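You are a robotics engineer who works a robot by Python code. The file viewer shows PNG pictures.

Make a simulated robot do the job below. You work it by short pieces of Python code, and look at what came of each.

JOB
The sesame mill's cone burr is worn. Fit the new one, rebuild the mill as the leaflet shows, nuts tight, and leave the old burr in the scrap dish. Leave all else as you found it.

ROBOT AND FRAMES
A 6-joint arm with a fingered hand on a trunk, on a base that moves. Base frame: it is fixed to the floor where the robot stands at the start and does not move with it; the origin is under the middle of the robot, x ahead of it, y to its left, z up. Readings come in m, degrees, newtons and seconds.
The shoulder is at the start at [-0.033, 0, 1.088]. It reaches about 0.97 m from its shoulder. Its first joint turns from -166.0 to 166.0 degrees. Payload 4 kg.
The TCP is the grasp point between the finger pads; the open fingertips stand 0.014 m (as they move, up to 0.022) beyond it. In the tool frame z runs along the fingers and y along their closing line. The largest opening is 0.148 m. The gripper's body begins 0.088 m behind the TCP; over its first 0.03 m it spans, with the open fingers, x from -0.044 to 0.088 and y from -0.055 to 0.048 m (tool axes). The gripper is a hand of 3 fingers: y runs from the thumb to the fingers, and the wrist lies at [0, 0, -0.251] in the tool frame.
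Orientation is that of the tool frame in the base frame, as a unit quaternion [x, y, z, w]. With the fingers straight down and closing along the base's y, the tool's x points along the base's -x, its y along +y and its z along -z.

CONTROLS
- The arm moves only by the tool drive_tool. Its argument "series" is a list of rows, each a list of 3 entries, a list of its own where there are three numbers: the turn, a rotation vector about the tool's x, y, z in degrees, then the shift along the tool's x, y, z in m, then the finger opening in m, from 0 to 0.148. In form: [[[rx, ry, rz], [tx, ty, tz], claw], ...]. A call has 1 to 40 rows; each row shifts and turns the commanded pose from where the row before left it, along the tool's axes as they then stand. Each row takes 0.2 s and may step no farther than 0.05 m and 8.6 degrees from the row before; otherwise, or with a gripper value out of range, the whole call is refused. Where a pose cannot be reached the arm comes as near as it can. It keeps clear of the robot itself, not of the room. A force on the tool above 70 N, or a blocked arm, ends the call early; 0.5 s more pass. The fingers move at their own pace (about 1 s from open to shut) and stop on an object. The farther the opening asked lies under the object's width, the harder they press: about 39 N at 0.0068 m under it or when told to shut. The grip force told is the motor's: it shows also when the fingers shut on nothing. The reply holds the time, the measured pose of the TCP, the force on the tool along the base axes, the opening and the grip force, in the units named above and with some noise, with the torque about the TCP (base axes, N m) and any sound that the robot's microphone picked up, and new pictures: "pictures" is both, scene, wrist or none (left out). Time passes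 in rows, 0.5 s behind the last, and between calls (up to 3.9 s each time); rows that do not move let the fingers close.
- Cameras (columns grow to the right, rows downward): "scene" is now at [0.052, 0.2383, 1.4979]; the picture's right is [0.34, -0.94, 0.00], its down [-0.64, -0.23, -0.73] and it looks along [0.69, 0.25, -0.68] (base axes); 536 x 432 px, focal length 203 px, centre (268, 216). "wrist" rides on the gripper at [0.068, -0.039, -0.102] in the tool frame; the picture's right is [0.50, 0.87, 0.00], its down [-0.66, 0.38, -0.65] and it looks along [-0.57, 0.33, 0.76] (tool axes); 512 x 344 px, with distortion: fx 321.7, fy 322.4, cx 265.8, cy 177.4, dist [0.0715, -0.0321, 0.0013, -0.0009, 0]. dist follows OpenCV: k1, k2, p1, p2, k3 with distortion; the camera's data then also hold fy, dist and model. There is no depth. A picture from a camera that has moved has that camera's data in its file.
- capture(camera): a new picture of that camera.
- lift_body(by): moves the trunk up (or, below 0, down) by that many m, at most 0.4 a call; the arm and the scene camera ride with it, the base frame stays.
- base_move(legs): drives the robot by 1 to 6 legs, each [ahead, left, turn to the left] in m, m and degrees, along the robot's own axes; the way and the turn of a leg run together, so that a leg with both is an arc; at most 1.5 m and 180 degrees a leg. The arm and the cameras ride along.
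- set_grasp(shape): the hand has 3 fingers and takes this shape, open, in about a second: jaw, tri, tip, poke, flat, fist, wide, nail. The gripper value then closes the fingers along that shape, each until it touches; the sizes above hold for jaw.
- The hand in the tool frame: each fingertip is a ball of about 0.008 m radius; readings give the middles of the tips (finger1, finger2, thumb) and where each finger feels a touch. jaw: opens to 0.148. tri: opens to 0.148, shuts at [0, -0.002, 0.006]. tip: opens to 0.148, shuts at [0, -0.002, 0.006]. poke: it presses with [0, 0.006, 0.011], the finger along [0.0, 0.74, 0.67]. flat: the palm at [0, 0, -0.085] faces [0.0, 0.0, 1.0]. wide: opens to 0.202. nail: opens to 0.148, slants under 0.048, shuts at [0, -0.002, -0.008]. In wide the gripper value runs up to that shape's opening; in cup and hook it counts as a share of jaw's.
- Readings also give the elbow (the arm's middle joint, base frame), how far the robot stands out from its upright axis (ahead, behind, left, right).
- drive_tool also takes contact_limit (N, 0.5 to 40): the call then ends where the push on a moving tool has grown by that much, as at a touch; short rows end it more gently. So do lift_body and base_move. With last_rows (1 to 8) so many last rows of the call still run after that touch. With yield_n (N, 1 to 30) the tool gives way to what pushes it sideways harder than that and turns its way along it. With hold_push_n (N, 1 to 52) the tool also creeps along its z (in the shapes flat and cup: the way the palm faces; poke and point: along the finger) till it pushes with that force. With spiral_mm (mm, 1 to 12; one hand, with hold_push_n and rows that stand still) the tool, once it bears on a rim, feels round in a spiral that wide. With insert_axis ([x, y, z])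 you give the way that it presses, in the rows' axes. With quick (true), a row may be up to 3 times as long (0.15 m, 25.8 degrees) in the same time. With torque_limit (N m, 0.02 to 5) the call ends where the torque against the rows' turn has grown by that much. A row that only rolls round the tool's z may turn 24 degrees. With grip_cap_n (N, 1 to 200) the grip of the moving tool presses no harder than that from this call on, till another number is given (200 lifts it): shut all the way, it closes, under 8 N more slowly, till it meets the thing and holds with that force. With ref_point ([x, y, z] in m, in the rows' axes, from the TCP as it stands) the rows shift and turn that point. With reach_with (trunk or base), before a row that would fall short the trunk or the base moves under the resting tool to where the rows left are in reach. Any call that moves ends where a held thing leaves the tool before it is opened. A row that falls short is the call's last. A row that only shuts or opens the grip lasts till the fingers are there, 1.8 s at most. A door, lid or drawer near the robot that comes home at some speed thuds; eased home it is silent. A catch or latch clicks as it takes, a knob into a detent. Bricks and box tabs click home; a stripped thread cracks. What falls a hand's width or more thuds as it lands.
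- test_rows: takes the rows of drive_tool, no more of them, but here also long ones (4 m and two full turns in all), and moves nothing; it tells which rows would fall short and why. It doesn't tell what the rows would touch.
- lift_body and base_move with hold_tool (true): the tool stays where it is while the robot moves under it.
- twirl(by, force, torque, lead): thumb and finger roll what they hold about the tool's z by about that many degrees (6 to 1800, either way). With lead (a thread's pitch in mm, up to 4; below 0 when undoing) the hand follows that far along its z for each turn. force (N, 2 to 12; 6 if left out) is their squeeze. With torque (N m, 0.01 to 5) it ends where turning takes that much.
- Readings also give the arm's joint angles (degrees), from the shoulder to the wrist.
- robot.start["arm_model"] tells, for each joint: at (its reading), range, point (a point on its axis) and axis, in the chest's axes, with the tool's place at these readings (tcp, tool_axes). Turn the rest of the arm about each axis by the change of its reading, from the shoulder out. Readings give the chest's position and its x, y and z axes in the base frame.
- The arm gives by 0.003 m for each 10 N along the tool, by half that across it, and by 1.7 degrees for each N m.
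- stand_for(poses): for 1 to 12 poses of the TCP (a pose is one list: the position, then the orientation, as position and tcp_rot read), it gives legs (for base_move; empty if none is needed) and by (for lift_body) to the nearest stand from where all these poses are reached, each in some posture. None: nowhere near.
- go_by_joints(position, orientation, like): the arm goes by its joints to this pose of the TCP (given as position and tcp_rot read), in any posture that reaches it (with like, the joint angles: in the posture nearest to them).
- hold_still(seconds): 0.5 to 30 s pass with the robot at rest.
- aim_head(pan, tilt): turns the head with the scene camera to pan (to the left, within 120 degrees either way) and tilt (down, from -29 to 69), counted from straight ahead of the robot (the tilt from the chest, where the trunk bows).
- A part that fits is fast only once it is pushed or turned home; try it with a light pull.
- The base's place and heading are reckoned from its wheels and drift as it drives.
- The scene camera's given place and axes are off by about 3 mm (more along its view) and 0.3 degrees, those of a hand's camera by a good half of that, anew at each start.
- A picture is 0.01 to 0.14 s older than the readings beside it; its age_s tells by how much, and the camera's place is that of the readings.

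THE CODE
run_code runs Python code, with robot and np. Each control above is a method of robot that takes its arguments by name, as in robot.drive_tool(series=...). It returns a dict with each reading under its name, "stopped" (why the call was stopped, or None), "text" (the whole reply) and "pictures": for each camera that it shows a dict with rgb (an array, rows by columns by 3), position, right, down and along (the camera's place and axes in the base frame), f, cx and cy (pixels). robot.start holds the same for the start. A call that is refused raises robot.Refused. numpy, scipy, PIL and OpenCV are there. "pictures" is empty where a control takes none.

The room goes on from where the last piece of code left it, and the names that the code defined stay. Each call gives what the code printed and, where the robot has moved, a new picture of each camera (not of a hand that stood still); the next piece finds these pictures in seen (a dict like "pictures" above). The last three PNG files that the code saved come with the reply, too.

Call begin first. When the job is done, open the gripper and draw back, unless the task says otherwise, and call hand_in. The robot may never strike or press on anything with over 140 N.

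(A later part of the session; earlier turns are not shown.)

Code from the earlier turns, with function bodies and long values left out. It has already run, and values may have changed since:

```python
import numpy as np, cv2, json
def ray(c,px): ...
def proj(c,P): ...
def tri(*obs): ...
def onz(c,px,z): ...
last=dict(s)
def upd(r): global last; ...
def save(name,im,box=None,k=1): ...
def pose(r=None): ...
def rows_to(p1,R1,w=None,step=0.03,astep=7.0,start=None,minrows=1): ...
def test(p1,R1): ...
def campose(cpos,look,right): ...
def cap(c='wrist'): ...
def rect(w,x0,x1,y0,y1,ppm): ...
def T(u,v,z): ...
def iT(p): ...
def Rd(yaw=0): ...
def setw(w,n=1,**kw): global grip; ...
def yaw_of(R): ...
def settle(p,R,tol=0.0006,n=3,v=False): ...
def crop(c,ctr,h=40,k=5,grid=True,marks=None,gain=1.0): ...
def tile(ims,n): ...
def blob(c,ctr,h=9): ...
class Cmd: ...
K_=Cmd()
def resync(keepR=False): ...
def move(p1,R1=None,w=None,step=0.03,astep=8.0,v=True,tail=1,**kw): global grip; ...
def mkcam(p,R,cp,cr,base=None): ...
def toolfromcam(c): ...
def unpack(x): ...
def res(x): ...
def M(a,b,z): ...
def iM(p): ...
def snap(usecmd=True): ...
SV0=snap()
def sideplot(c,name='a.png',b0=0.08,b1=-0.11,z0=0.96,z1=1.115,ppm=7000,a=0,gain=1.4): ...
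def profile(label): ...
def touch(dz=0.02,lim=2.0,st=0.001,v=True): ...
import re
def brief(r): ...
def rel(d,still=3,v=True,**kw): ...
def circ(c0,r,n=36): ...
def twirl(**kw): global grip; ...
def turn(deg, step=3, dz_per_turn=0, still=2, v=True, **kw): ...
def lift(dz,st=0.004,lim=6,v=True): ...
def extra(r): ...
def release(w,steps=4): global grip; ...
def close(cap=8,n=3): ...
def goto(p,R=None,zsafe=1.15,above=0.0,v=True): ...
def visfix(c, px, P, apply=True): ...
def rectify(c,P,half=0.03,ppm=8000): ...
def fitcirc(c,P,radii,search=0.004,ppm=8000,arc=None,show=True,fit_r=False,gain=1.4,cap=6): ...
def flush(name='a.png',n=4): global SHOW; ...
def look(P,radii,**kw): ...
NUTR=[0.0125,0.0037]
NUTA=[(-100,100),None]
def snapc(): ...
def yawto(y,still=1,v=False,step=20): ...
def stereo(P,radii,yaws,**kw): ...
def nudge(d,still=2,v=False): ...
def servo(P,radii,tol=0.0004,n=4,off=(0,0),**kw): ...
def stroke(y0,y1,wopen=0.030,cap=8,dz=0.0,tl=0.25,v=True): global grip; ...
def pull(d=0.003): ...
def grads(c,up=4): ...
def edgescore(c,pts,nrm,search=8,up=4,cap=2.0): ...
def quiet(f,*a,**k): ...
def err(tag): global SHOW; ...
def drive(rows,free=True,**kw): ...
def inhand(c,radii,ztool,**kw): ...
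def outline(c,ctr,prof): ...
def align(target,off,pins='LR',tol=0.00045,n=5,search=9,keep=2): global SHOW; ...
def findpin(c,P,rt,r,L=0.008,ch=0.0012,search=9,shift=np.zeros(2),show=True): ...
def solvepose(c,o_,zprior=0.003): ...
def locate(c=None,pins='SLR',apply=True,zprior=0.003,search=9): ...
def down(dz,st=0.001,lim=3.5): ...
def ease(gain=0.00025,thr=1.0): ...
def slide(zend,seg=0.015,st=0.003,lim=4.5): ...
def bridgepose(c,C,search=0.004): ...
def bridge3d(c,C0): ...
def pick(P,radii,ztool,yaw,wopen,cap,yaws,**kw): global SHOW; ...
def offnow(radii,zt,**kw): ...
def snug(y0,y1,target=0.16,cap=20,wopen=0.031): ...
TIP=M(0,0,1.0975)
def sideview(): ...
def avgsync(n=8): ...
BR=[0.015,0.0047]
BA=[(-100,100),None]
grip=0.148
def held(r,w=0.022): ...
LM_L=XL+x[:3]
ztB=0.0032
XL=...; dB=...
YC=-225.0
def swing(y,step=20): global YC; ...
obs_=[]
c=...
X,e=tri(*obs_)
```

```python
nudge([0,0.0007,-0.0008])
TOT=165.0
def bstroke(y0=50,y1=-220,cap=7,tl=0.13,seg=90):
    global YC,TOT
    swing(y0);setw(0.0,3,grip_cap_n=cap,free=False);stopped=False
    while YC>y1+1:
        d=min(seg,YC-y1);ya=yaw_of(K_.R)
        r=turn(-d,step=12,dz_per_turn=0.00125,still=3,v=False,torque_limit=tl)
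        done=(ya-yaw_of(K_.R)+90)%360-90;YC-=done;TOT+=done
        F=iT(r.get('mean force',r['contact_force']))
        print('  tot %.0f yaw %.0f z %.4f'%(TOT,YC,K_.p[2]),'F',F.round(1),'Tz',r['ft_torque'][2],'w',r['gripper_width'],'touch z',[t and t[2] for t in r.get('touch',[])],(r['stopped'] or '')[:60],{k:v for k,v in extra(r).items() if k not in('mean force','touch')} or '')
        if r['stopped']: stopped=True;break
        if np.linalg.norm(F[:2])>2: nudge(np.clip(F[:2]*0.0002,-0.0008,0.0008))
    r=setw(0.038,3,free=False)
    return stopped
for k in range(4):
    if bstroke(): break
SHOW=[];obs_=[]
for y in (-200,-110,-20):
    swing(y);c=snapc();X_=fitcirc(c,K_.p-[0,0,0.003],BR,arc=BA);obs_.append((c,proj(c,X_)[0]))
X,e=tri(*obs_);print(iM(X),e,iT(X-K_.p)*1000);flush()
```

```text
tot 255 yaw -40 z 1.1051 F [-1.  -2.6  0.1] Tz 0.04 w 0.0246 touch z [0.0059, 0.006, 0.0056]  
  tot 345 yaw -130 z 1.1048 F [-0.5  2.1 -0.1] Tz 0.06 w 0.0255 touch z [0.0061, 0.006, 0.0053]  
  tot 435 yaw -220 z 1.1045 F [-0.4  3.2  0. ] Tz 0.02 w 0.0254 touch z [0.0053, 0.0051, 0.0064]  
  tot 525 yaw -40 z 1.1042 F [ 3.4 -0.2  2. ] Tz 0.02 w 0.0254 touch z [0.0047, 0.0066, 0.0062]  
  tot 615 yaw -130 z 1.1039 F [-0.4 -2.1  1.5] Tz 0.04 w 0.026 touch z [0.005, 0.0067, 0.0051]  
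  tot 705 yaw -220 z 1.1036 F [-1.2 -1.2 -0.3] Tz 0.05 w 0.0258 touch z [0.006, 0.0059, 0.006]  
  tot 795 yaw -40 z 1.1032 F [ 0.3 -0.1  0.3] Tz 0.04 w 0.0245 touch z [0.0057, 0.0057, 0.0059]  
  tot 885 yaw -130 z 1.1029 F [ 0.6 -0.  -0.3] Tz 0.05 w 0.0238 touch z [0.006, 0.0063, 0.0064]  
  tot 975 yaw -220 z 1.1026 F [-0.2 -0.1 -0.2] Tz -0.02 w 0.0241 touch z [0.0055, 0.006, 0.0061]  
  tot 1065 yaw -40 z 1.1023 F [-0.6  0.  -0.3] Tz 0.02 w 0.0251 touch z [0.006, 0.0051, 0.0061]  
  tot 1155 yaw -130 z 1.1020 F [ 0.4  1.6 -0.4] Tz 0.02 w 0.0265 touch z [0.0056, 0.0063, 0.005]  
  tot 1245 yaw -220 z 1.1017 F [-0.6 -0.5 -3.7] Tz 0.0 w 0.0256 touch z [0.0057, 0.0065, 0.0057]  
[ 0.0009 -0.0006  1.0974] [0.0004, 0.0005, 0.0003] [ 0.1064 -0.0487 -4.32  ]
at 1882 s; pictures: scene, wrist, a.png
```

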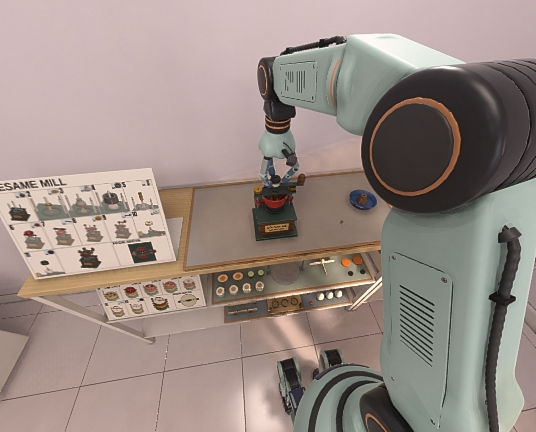

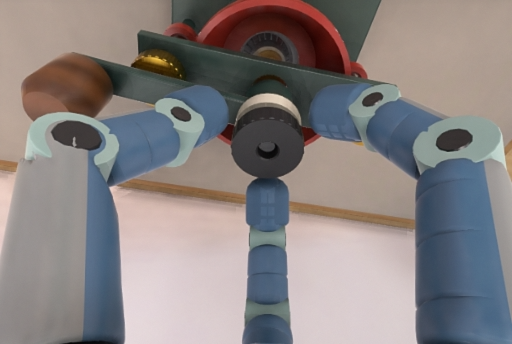

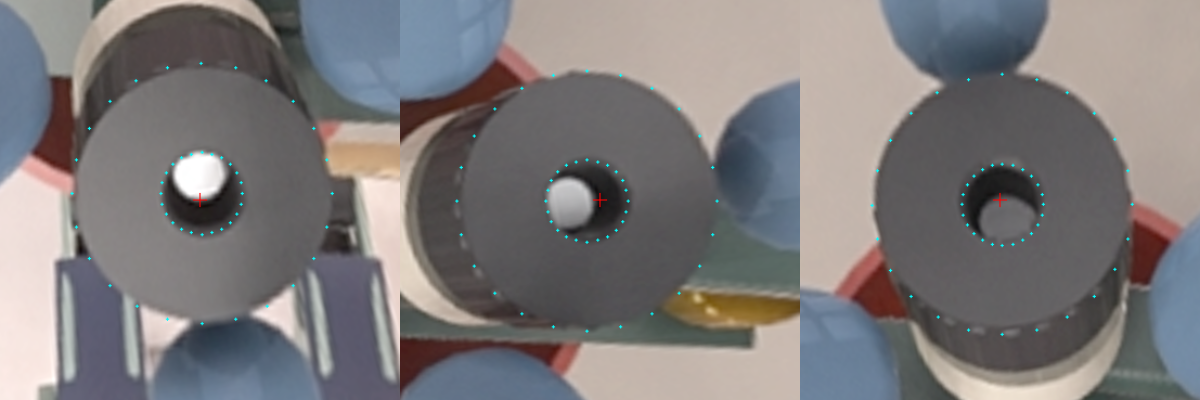

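```python
nudge([0,0,-0.0019])
for k in range(2):
    if bstroke(cap=9,tl=0.11,seg=45): break
SHOW=[];c=snapc();X_=fitcirc(c,K_.p-[0,0,0.0025],BR,arc=BA,fit_r=True);print(iT(X_-K_.p)*1000,YC);flush()
```

```text
tot 1290 yaw 5 z 1.0996 F [ 0.4  0.5 -0. ] Tz 0.0 w 0.0246 touch z [0.0061, 0.0059, 0.007]  
  tot 1335 yaw -40 z 1.0995 F [0.  0.1 0. ] Tz 0.03 w 0.0248 touch z [0.006, 0.0063, 0.0057]  
  tot 1380 yaw -85 z 1.0993 F [-0.7  0.1  0. ] Tz 0.02 w 0.0252 touch z [0.0066, 0.005, 0.0058]  
  tot 1425 yaw -130 z 1.0992 F [-3.2 -0.1  0.3] Tz 0.04 w 0.0252 touch z [0.0063, 0.0047, 0.0063]  
  tot 1466 yaw -171 z 1.1036 F [ 0.6 -0.7 -0.1] Tz 0.22 w 0.0238 touch z [0.0047, 0.005, 0.0061] stopped in row 6: the torque grew by the amount asked; the c 
radius 0.0148 score 3.63
[ 0.     -0.5625 -2.5   ] -171.2990616690646
at 1895 s; pictures: scene, wrist, a.png
```

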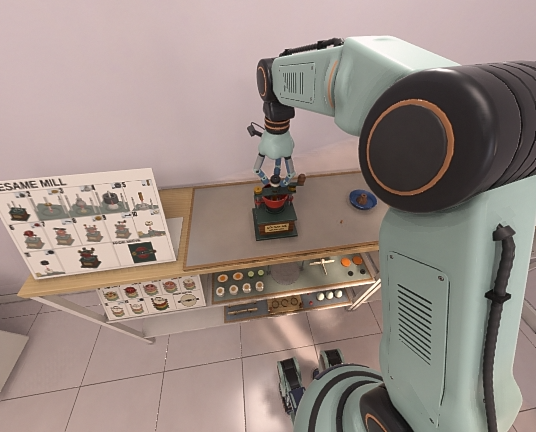

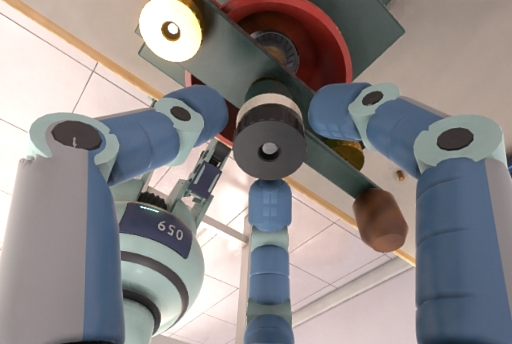

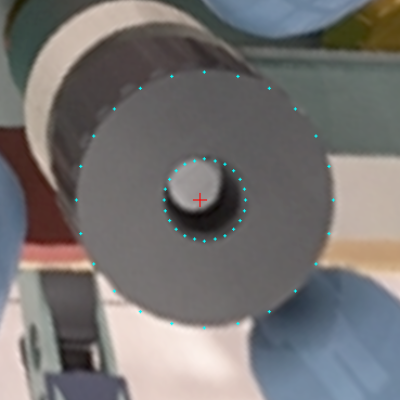

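```python
swing(-60);avgsync(4);SHOW=[]
e=servo(K_.p-[0,0,0.0032],BR,tol=0.0007,n=3,arc=BA,fit_r=True)
close(16,4)
ims=[];hist=[]
for i in range(10):
    r=turn(-3,still=1,v=False,torque_limit=0.3);YC-=3
    r2=drive([[[0,0,0],[0,0,0],grip]]*2,free=False)
    F=iT(r2['mean force']);tz=(r['ft_torque'][2]+r2['ft_torque'][2])/2;hist.append(tz)
    print('%.0f'%yaw_of(pose()[1]),r['ft_torque'][2],r2['ft_torque'][2],F.round(1),r2['gripper_width'],r2['grip_force'],r['stopped'] or '',{k:v for k,v in extra(r).items() if k not in('mean force','touch')} or '')
    if i%2==0: ims.append(cv2.resize(rectify(snapc(),K_.p-[0,0,0.003],0.025)[0],(330,330)))
    if r['stopped'] or np.linalg.norm(F[:2])>5 or tz>=0.22 or (len(hist)>1 and np.mean(hist[-2:])>=0.19): break
ims.append(cv2.resize(rectify(snapc(),K_.p-[0,0,0.003],0.025)[0],(330,330)));save('a.png',tile(ims,4))
```

```text
sync: dp [-2.5  2.2 -0.2] dR [ 0.15  0.13 -0.43]
radius 0.0152 score 3.47
 offset mm [ 0.56 -1.69]
radius 0.0152 score 3.54
 offset mm [0.94 0.44]
radius 0.015 score 3.75
 offset mm [-1.81  1.12]
t 1901.2 M [ 0.0009 -0.0012  1.103 ] cmd [0.0004 0.001  1.1034] yaw -60.4 F [-0.5 -0.3 -0.3] T [ 0.    0.01 -0.02] w 0.0242 g 11.3 {'mean force': [-0.62, -0.45, 0.03], 'touch': [[0.0128, 0.0076, 0.0049], [-0.0119, 0.0073, 0.0062], [0.0006, -0.0147, 0.0054]]} 
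-63 0.01 0.05 [-0.8 -1.3 -0.1] 0.0241 14.7  
-66 0.07 0.14 [-0.9 -2.6  0.2] 0.0239 16.1  
-69 0.17 0.18 [-3.2 -2.4  0. ] 0.0238 16.2  
-72 0.25 0.24 [-2.8 -2.4 -0.2] 0.0238 15.6
at 1906 s; pictures: scene, wrist, a.png
```

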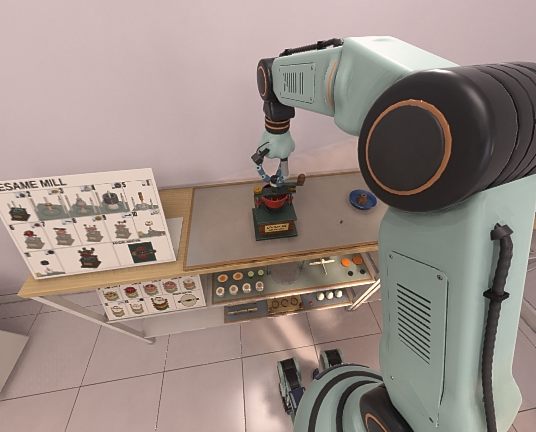

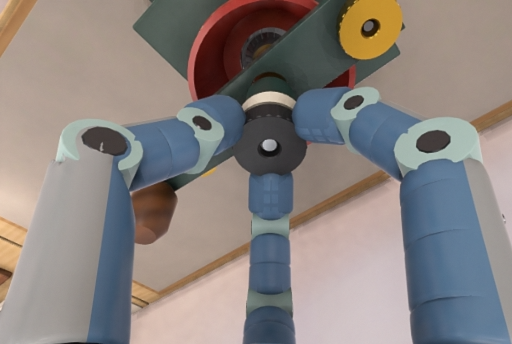

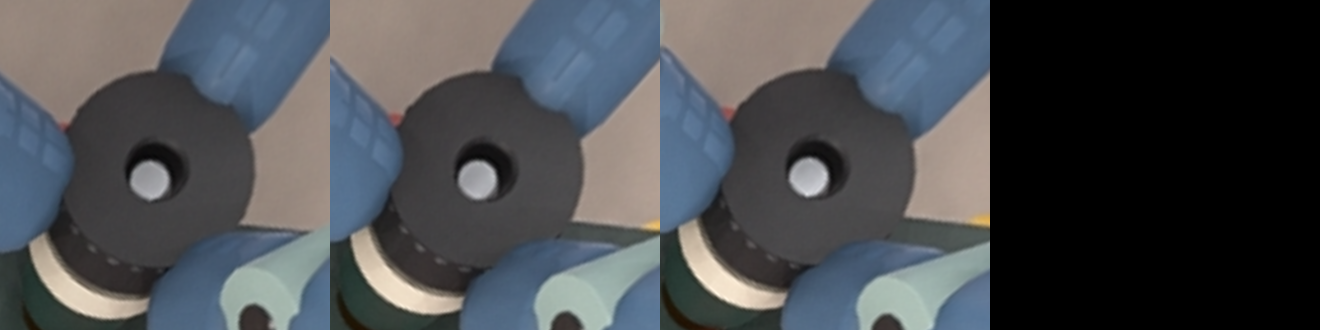

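```python
release(0.040)
lift(0.016,st=0.004,lim=4);lift(0.03,st=0.008,lim=4)
move(M(0,0,1.16),Rd(-30),w=0.10,tail=3)
top=snap()
SVf=sideview()
A=sideplot(SV0,None,z0=0.95,ppm=4200);B=sideplot(SVf,None,z0=0.95,ppm=4200)
save('b.png',np.hstack([A,B]))
save('c.png',cv2.resize(rectify(top,M(0,-0.01,1.075),0.10,4000)[0],(800,800)))
```

```text
t 1907.7 M [0.0019 0.0009 1.1043] cmd [0.0004 0.001  1.1034] yaw -72.2 F [1.1 0.3 0. ] T [-0.    0.02 -0.01] w 0.04 g 0.1 {'mean force': [-0.52, -0.82, 0.0]} 
t 1909.1 M [-0.0003  0.0006  1.1202] cmd [0.0003 0.0009 1.1196] yaw -72.2 F [-0.7 -0.7  0.3] T [ 0.03 -0.02  0.  ] w 0.04 g 0.1 {'mean force': [-0.01, -0.39, 0.57]} 
t 1910.9 M [0.0017 0.0004 1.149 ] cmd [0.0005 0.0009 1.1495] yaw -72.2 F [ 0.4 -0.8 -0.5] T [ 0.01 -0.03  0.  ] w 0.0402 g 0.0 {'mean force': [-0.07, -0.11, -0.25]} 
t 1912.8 M [ 0.0016 -0.0014  1.1614] cmd [ 0.0002 -0.0002  1.1602] yaw -30.0 F [-0.5 -0.5 -0.3] T [-0.01 -0.02  0.  ] w 0.0991 g 0.0 {'mean force': [0.13, 0.2, 0.23]} 
t 1917.2 M [-0.1298 -0.0003  1.0668] cmd [-0.1304 -0.0025  1.0671] yaw -36.8 F [-0.6 -0.4 -0.2] T [ 0.01 -0.03 -0.05] w 0.1473 g 0.0 {'mean force': [-0.02, 0.29, -0.17]}
at 1917 s; pictures: scene, wrist, a.png, b.png, c.png
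```

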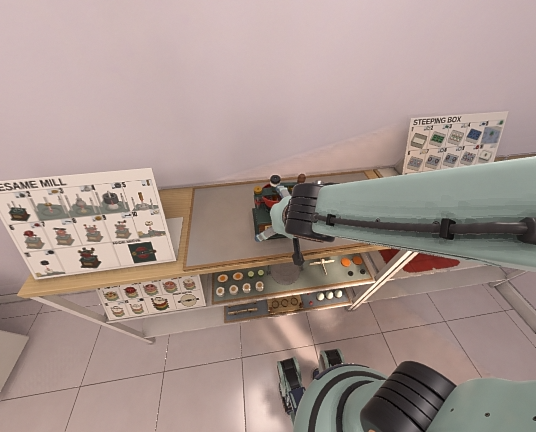

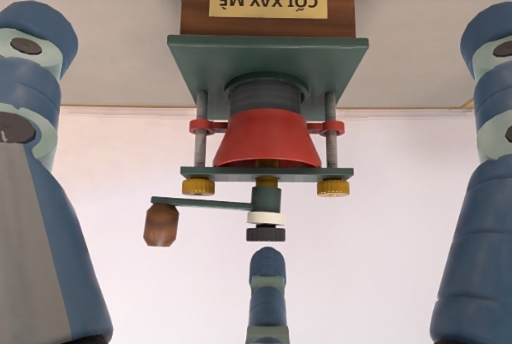

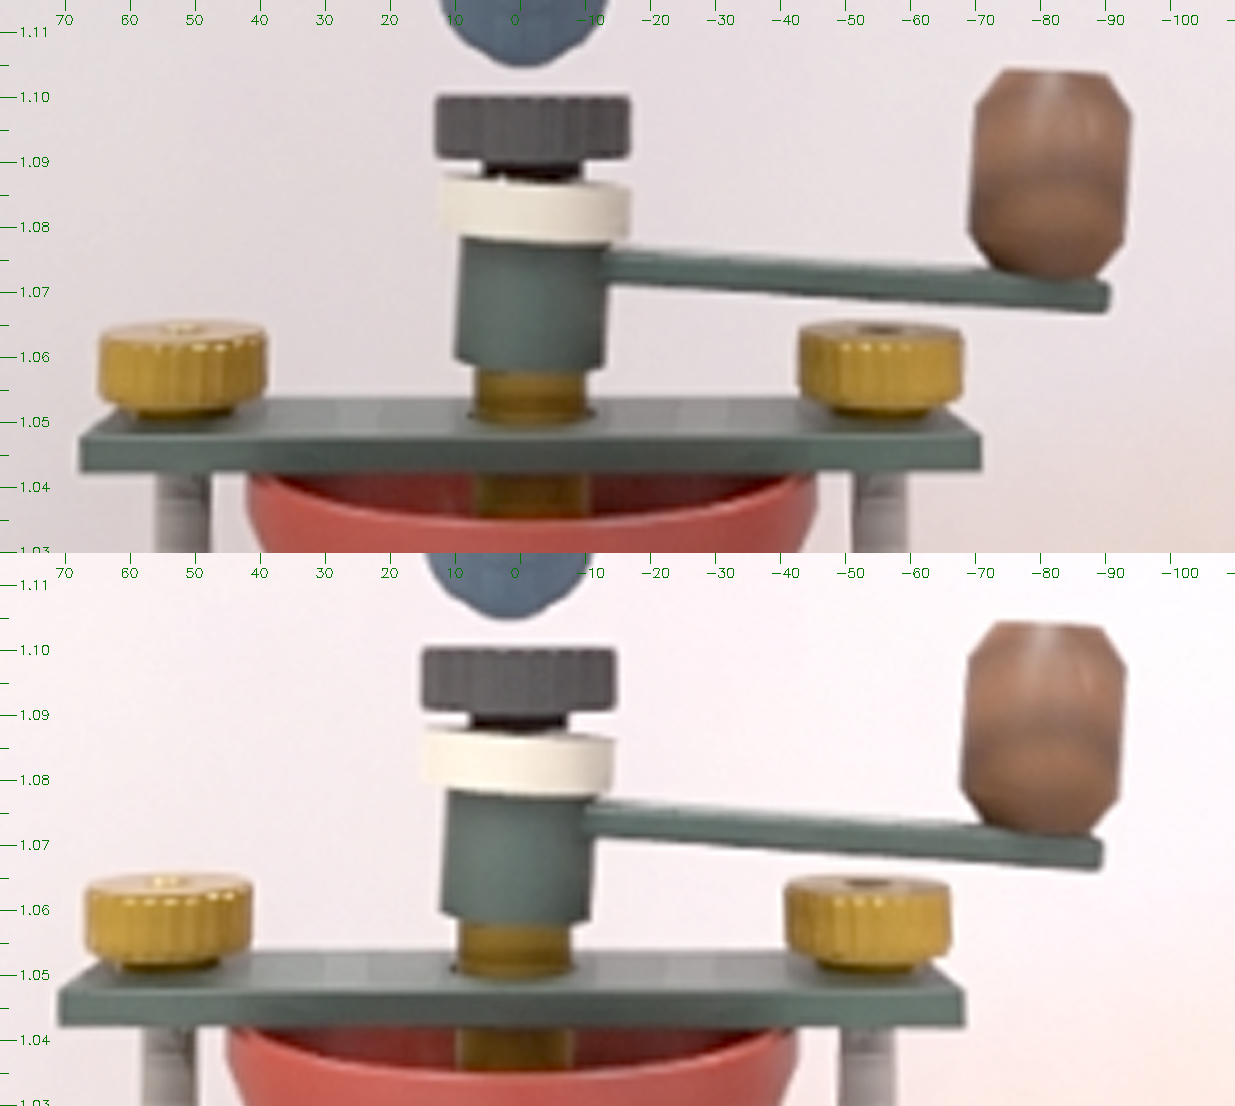

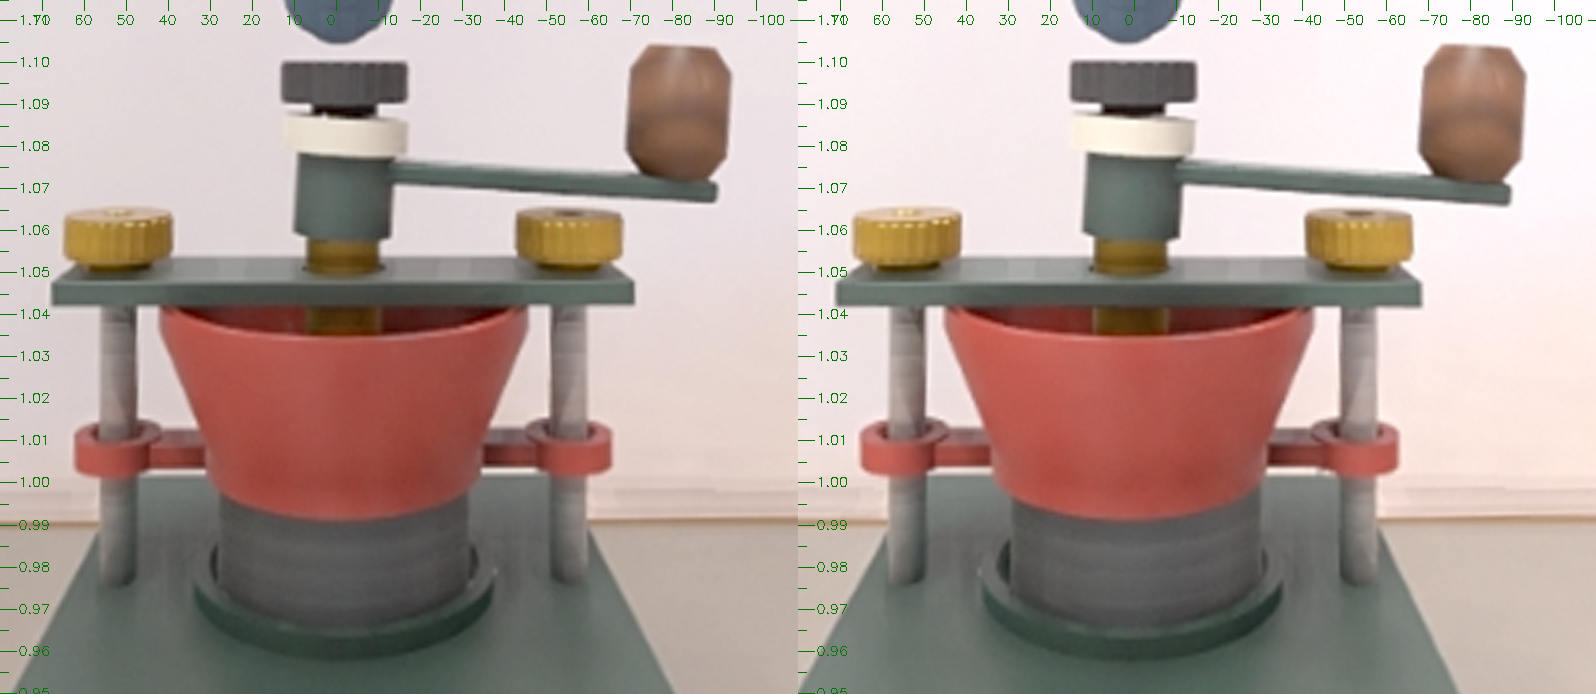

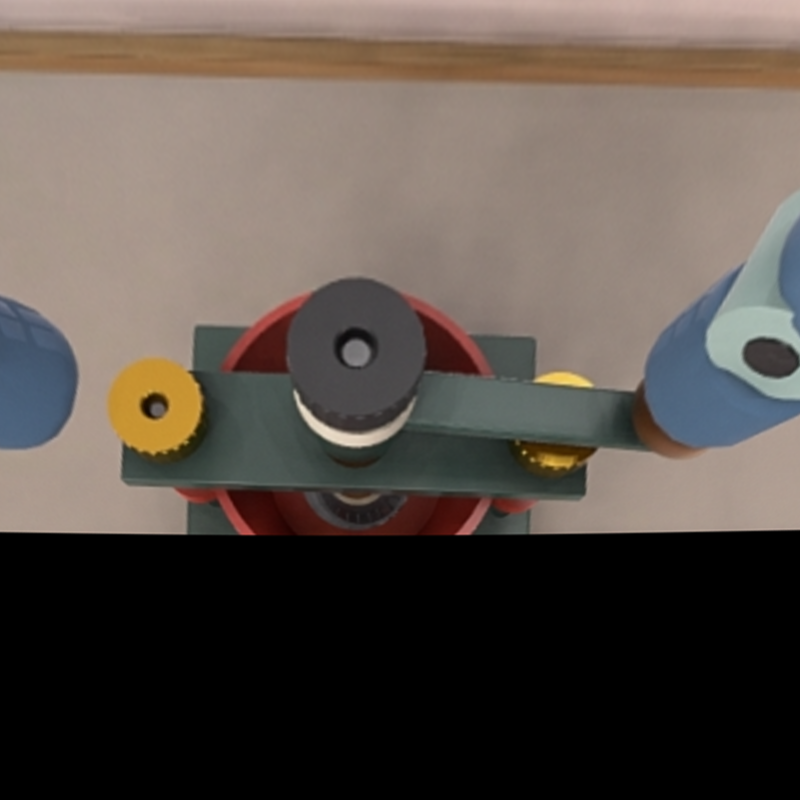

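```python
move(T(0.50,0.22,1.19),Rd(-30),w=0.148,v=False)
move(T(0.56,0.0,1.19),Rd(-30),tail=3)
cd_=snap();save('a.png',cv2.resize(cd_['rgb'],None,fx=2,fy=2,interpolation=cv2.INTER_CUBIC))
move(T(0.44,-0.08,1.22),Rd(-30),tail=3)
s=cap('scene');save('b.png',cv2.resize(s['rgb'][130:330,0:420],None,fx=3,fy=3,interpolation=cv2.INTER_CUBIC))
save('c.png',cv2.resize(robot.start['pictures']['scene']['rgb'],None,fx=2,fy=2,interpolation=cv2.INTER_CUBIC))
```

```text
t 1921.3 M [-0.0801 -0.2438  1.1892] cmd [-0.081  -0.2413  1.1899] yaw -30.0 F [ 0.1 -0.4 -0.2] T [ 0.01 -0.03 -0.06] w 0.1473 g 0.0 {'mean force': [0.13, -0.17, 0.35]} 
t 1923.0 M [-0.1994 -0.3283  1.222 ] cmd [-0.1984 -0.3253  1.2202] yaw -30.0 F [-0.7 -0.5  0.2] T [-0.    0.02 -0.01] w 0.1473 g 0.0 {'mean force': [-0.32, -0.5, 0.21]}
at 1923 s; pictures: scene, wrist, a.png, b.png, c.png
```

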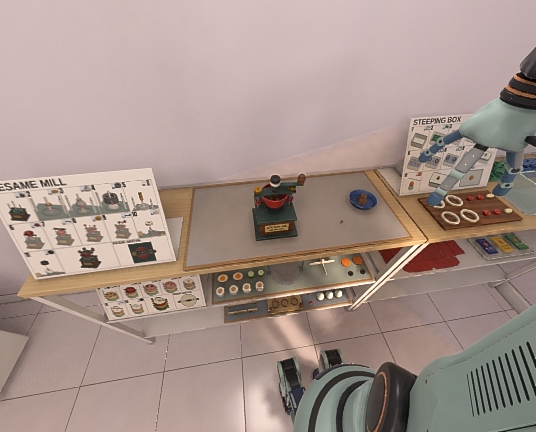

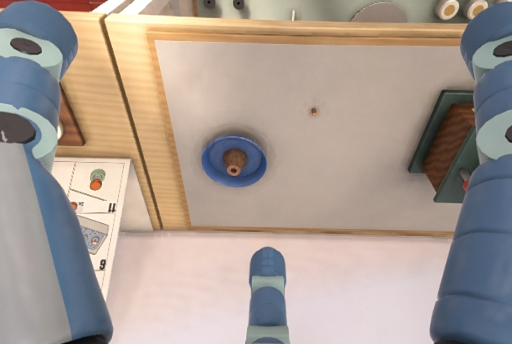

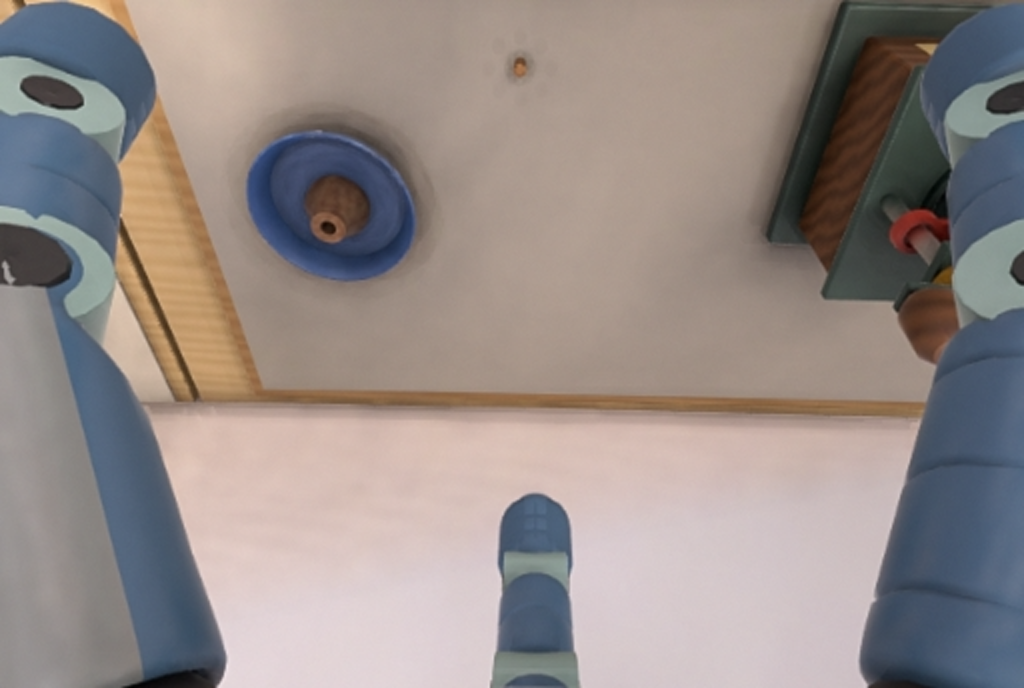

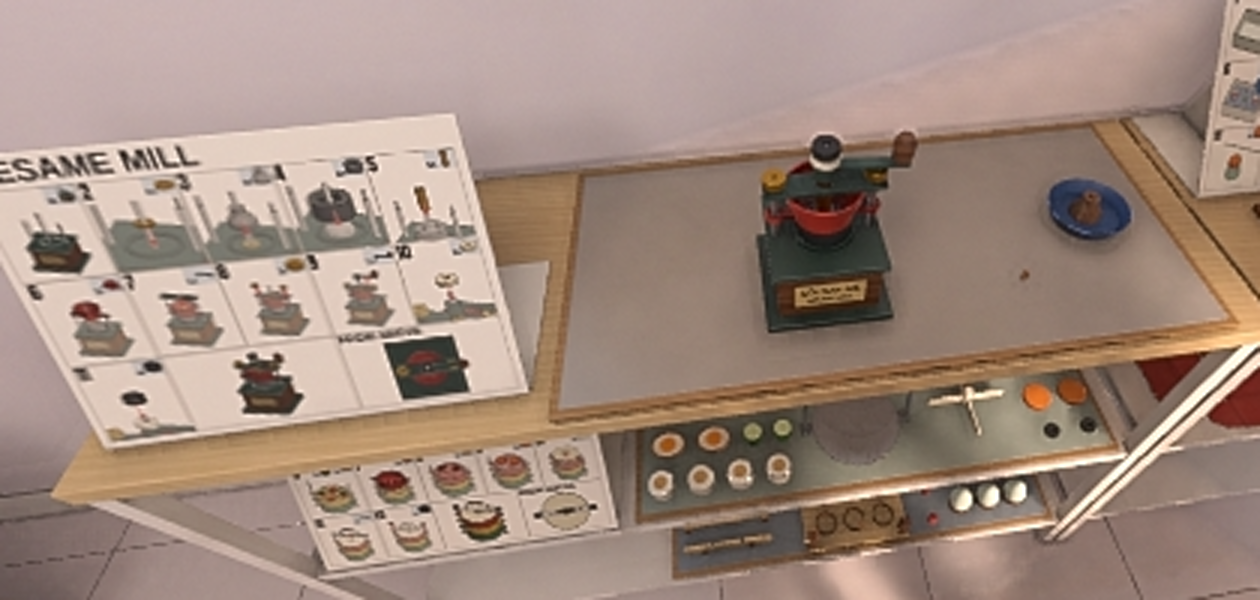

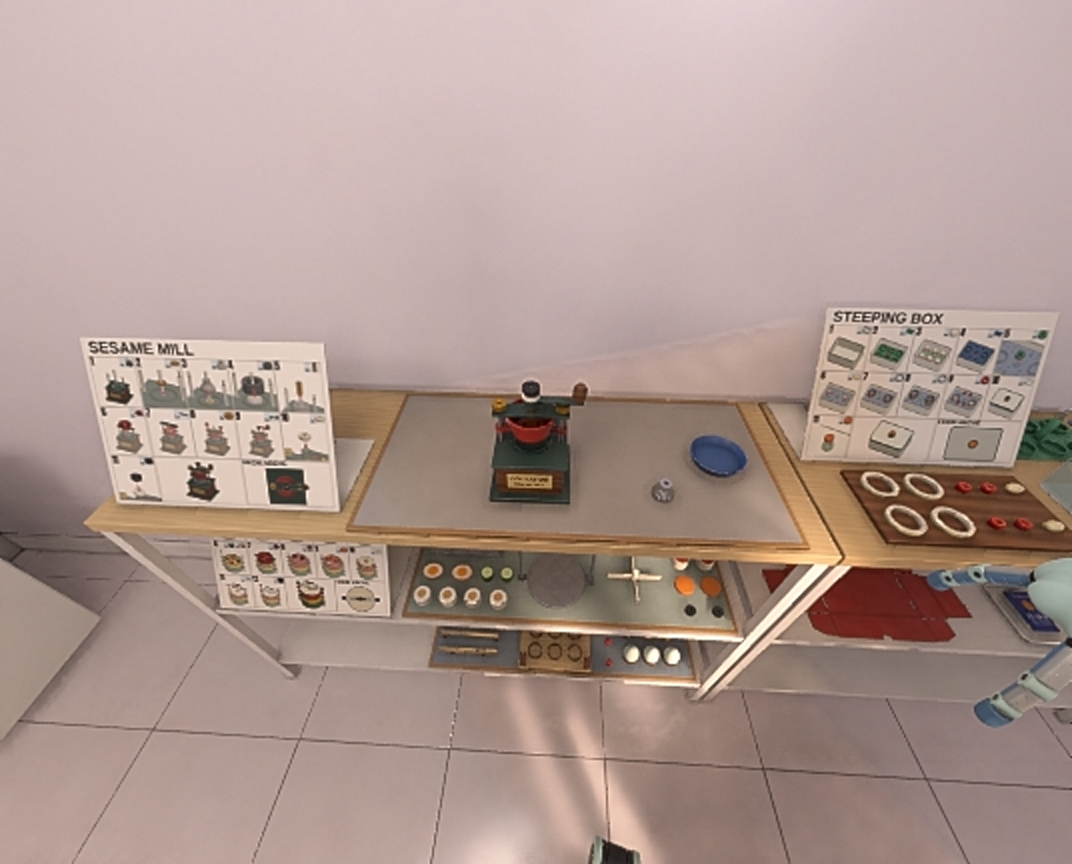

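Request:
hand_in()

```text
Handed in.
```

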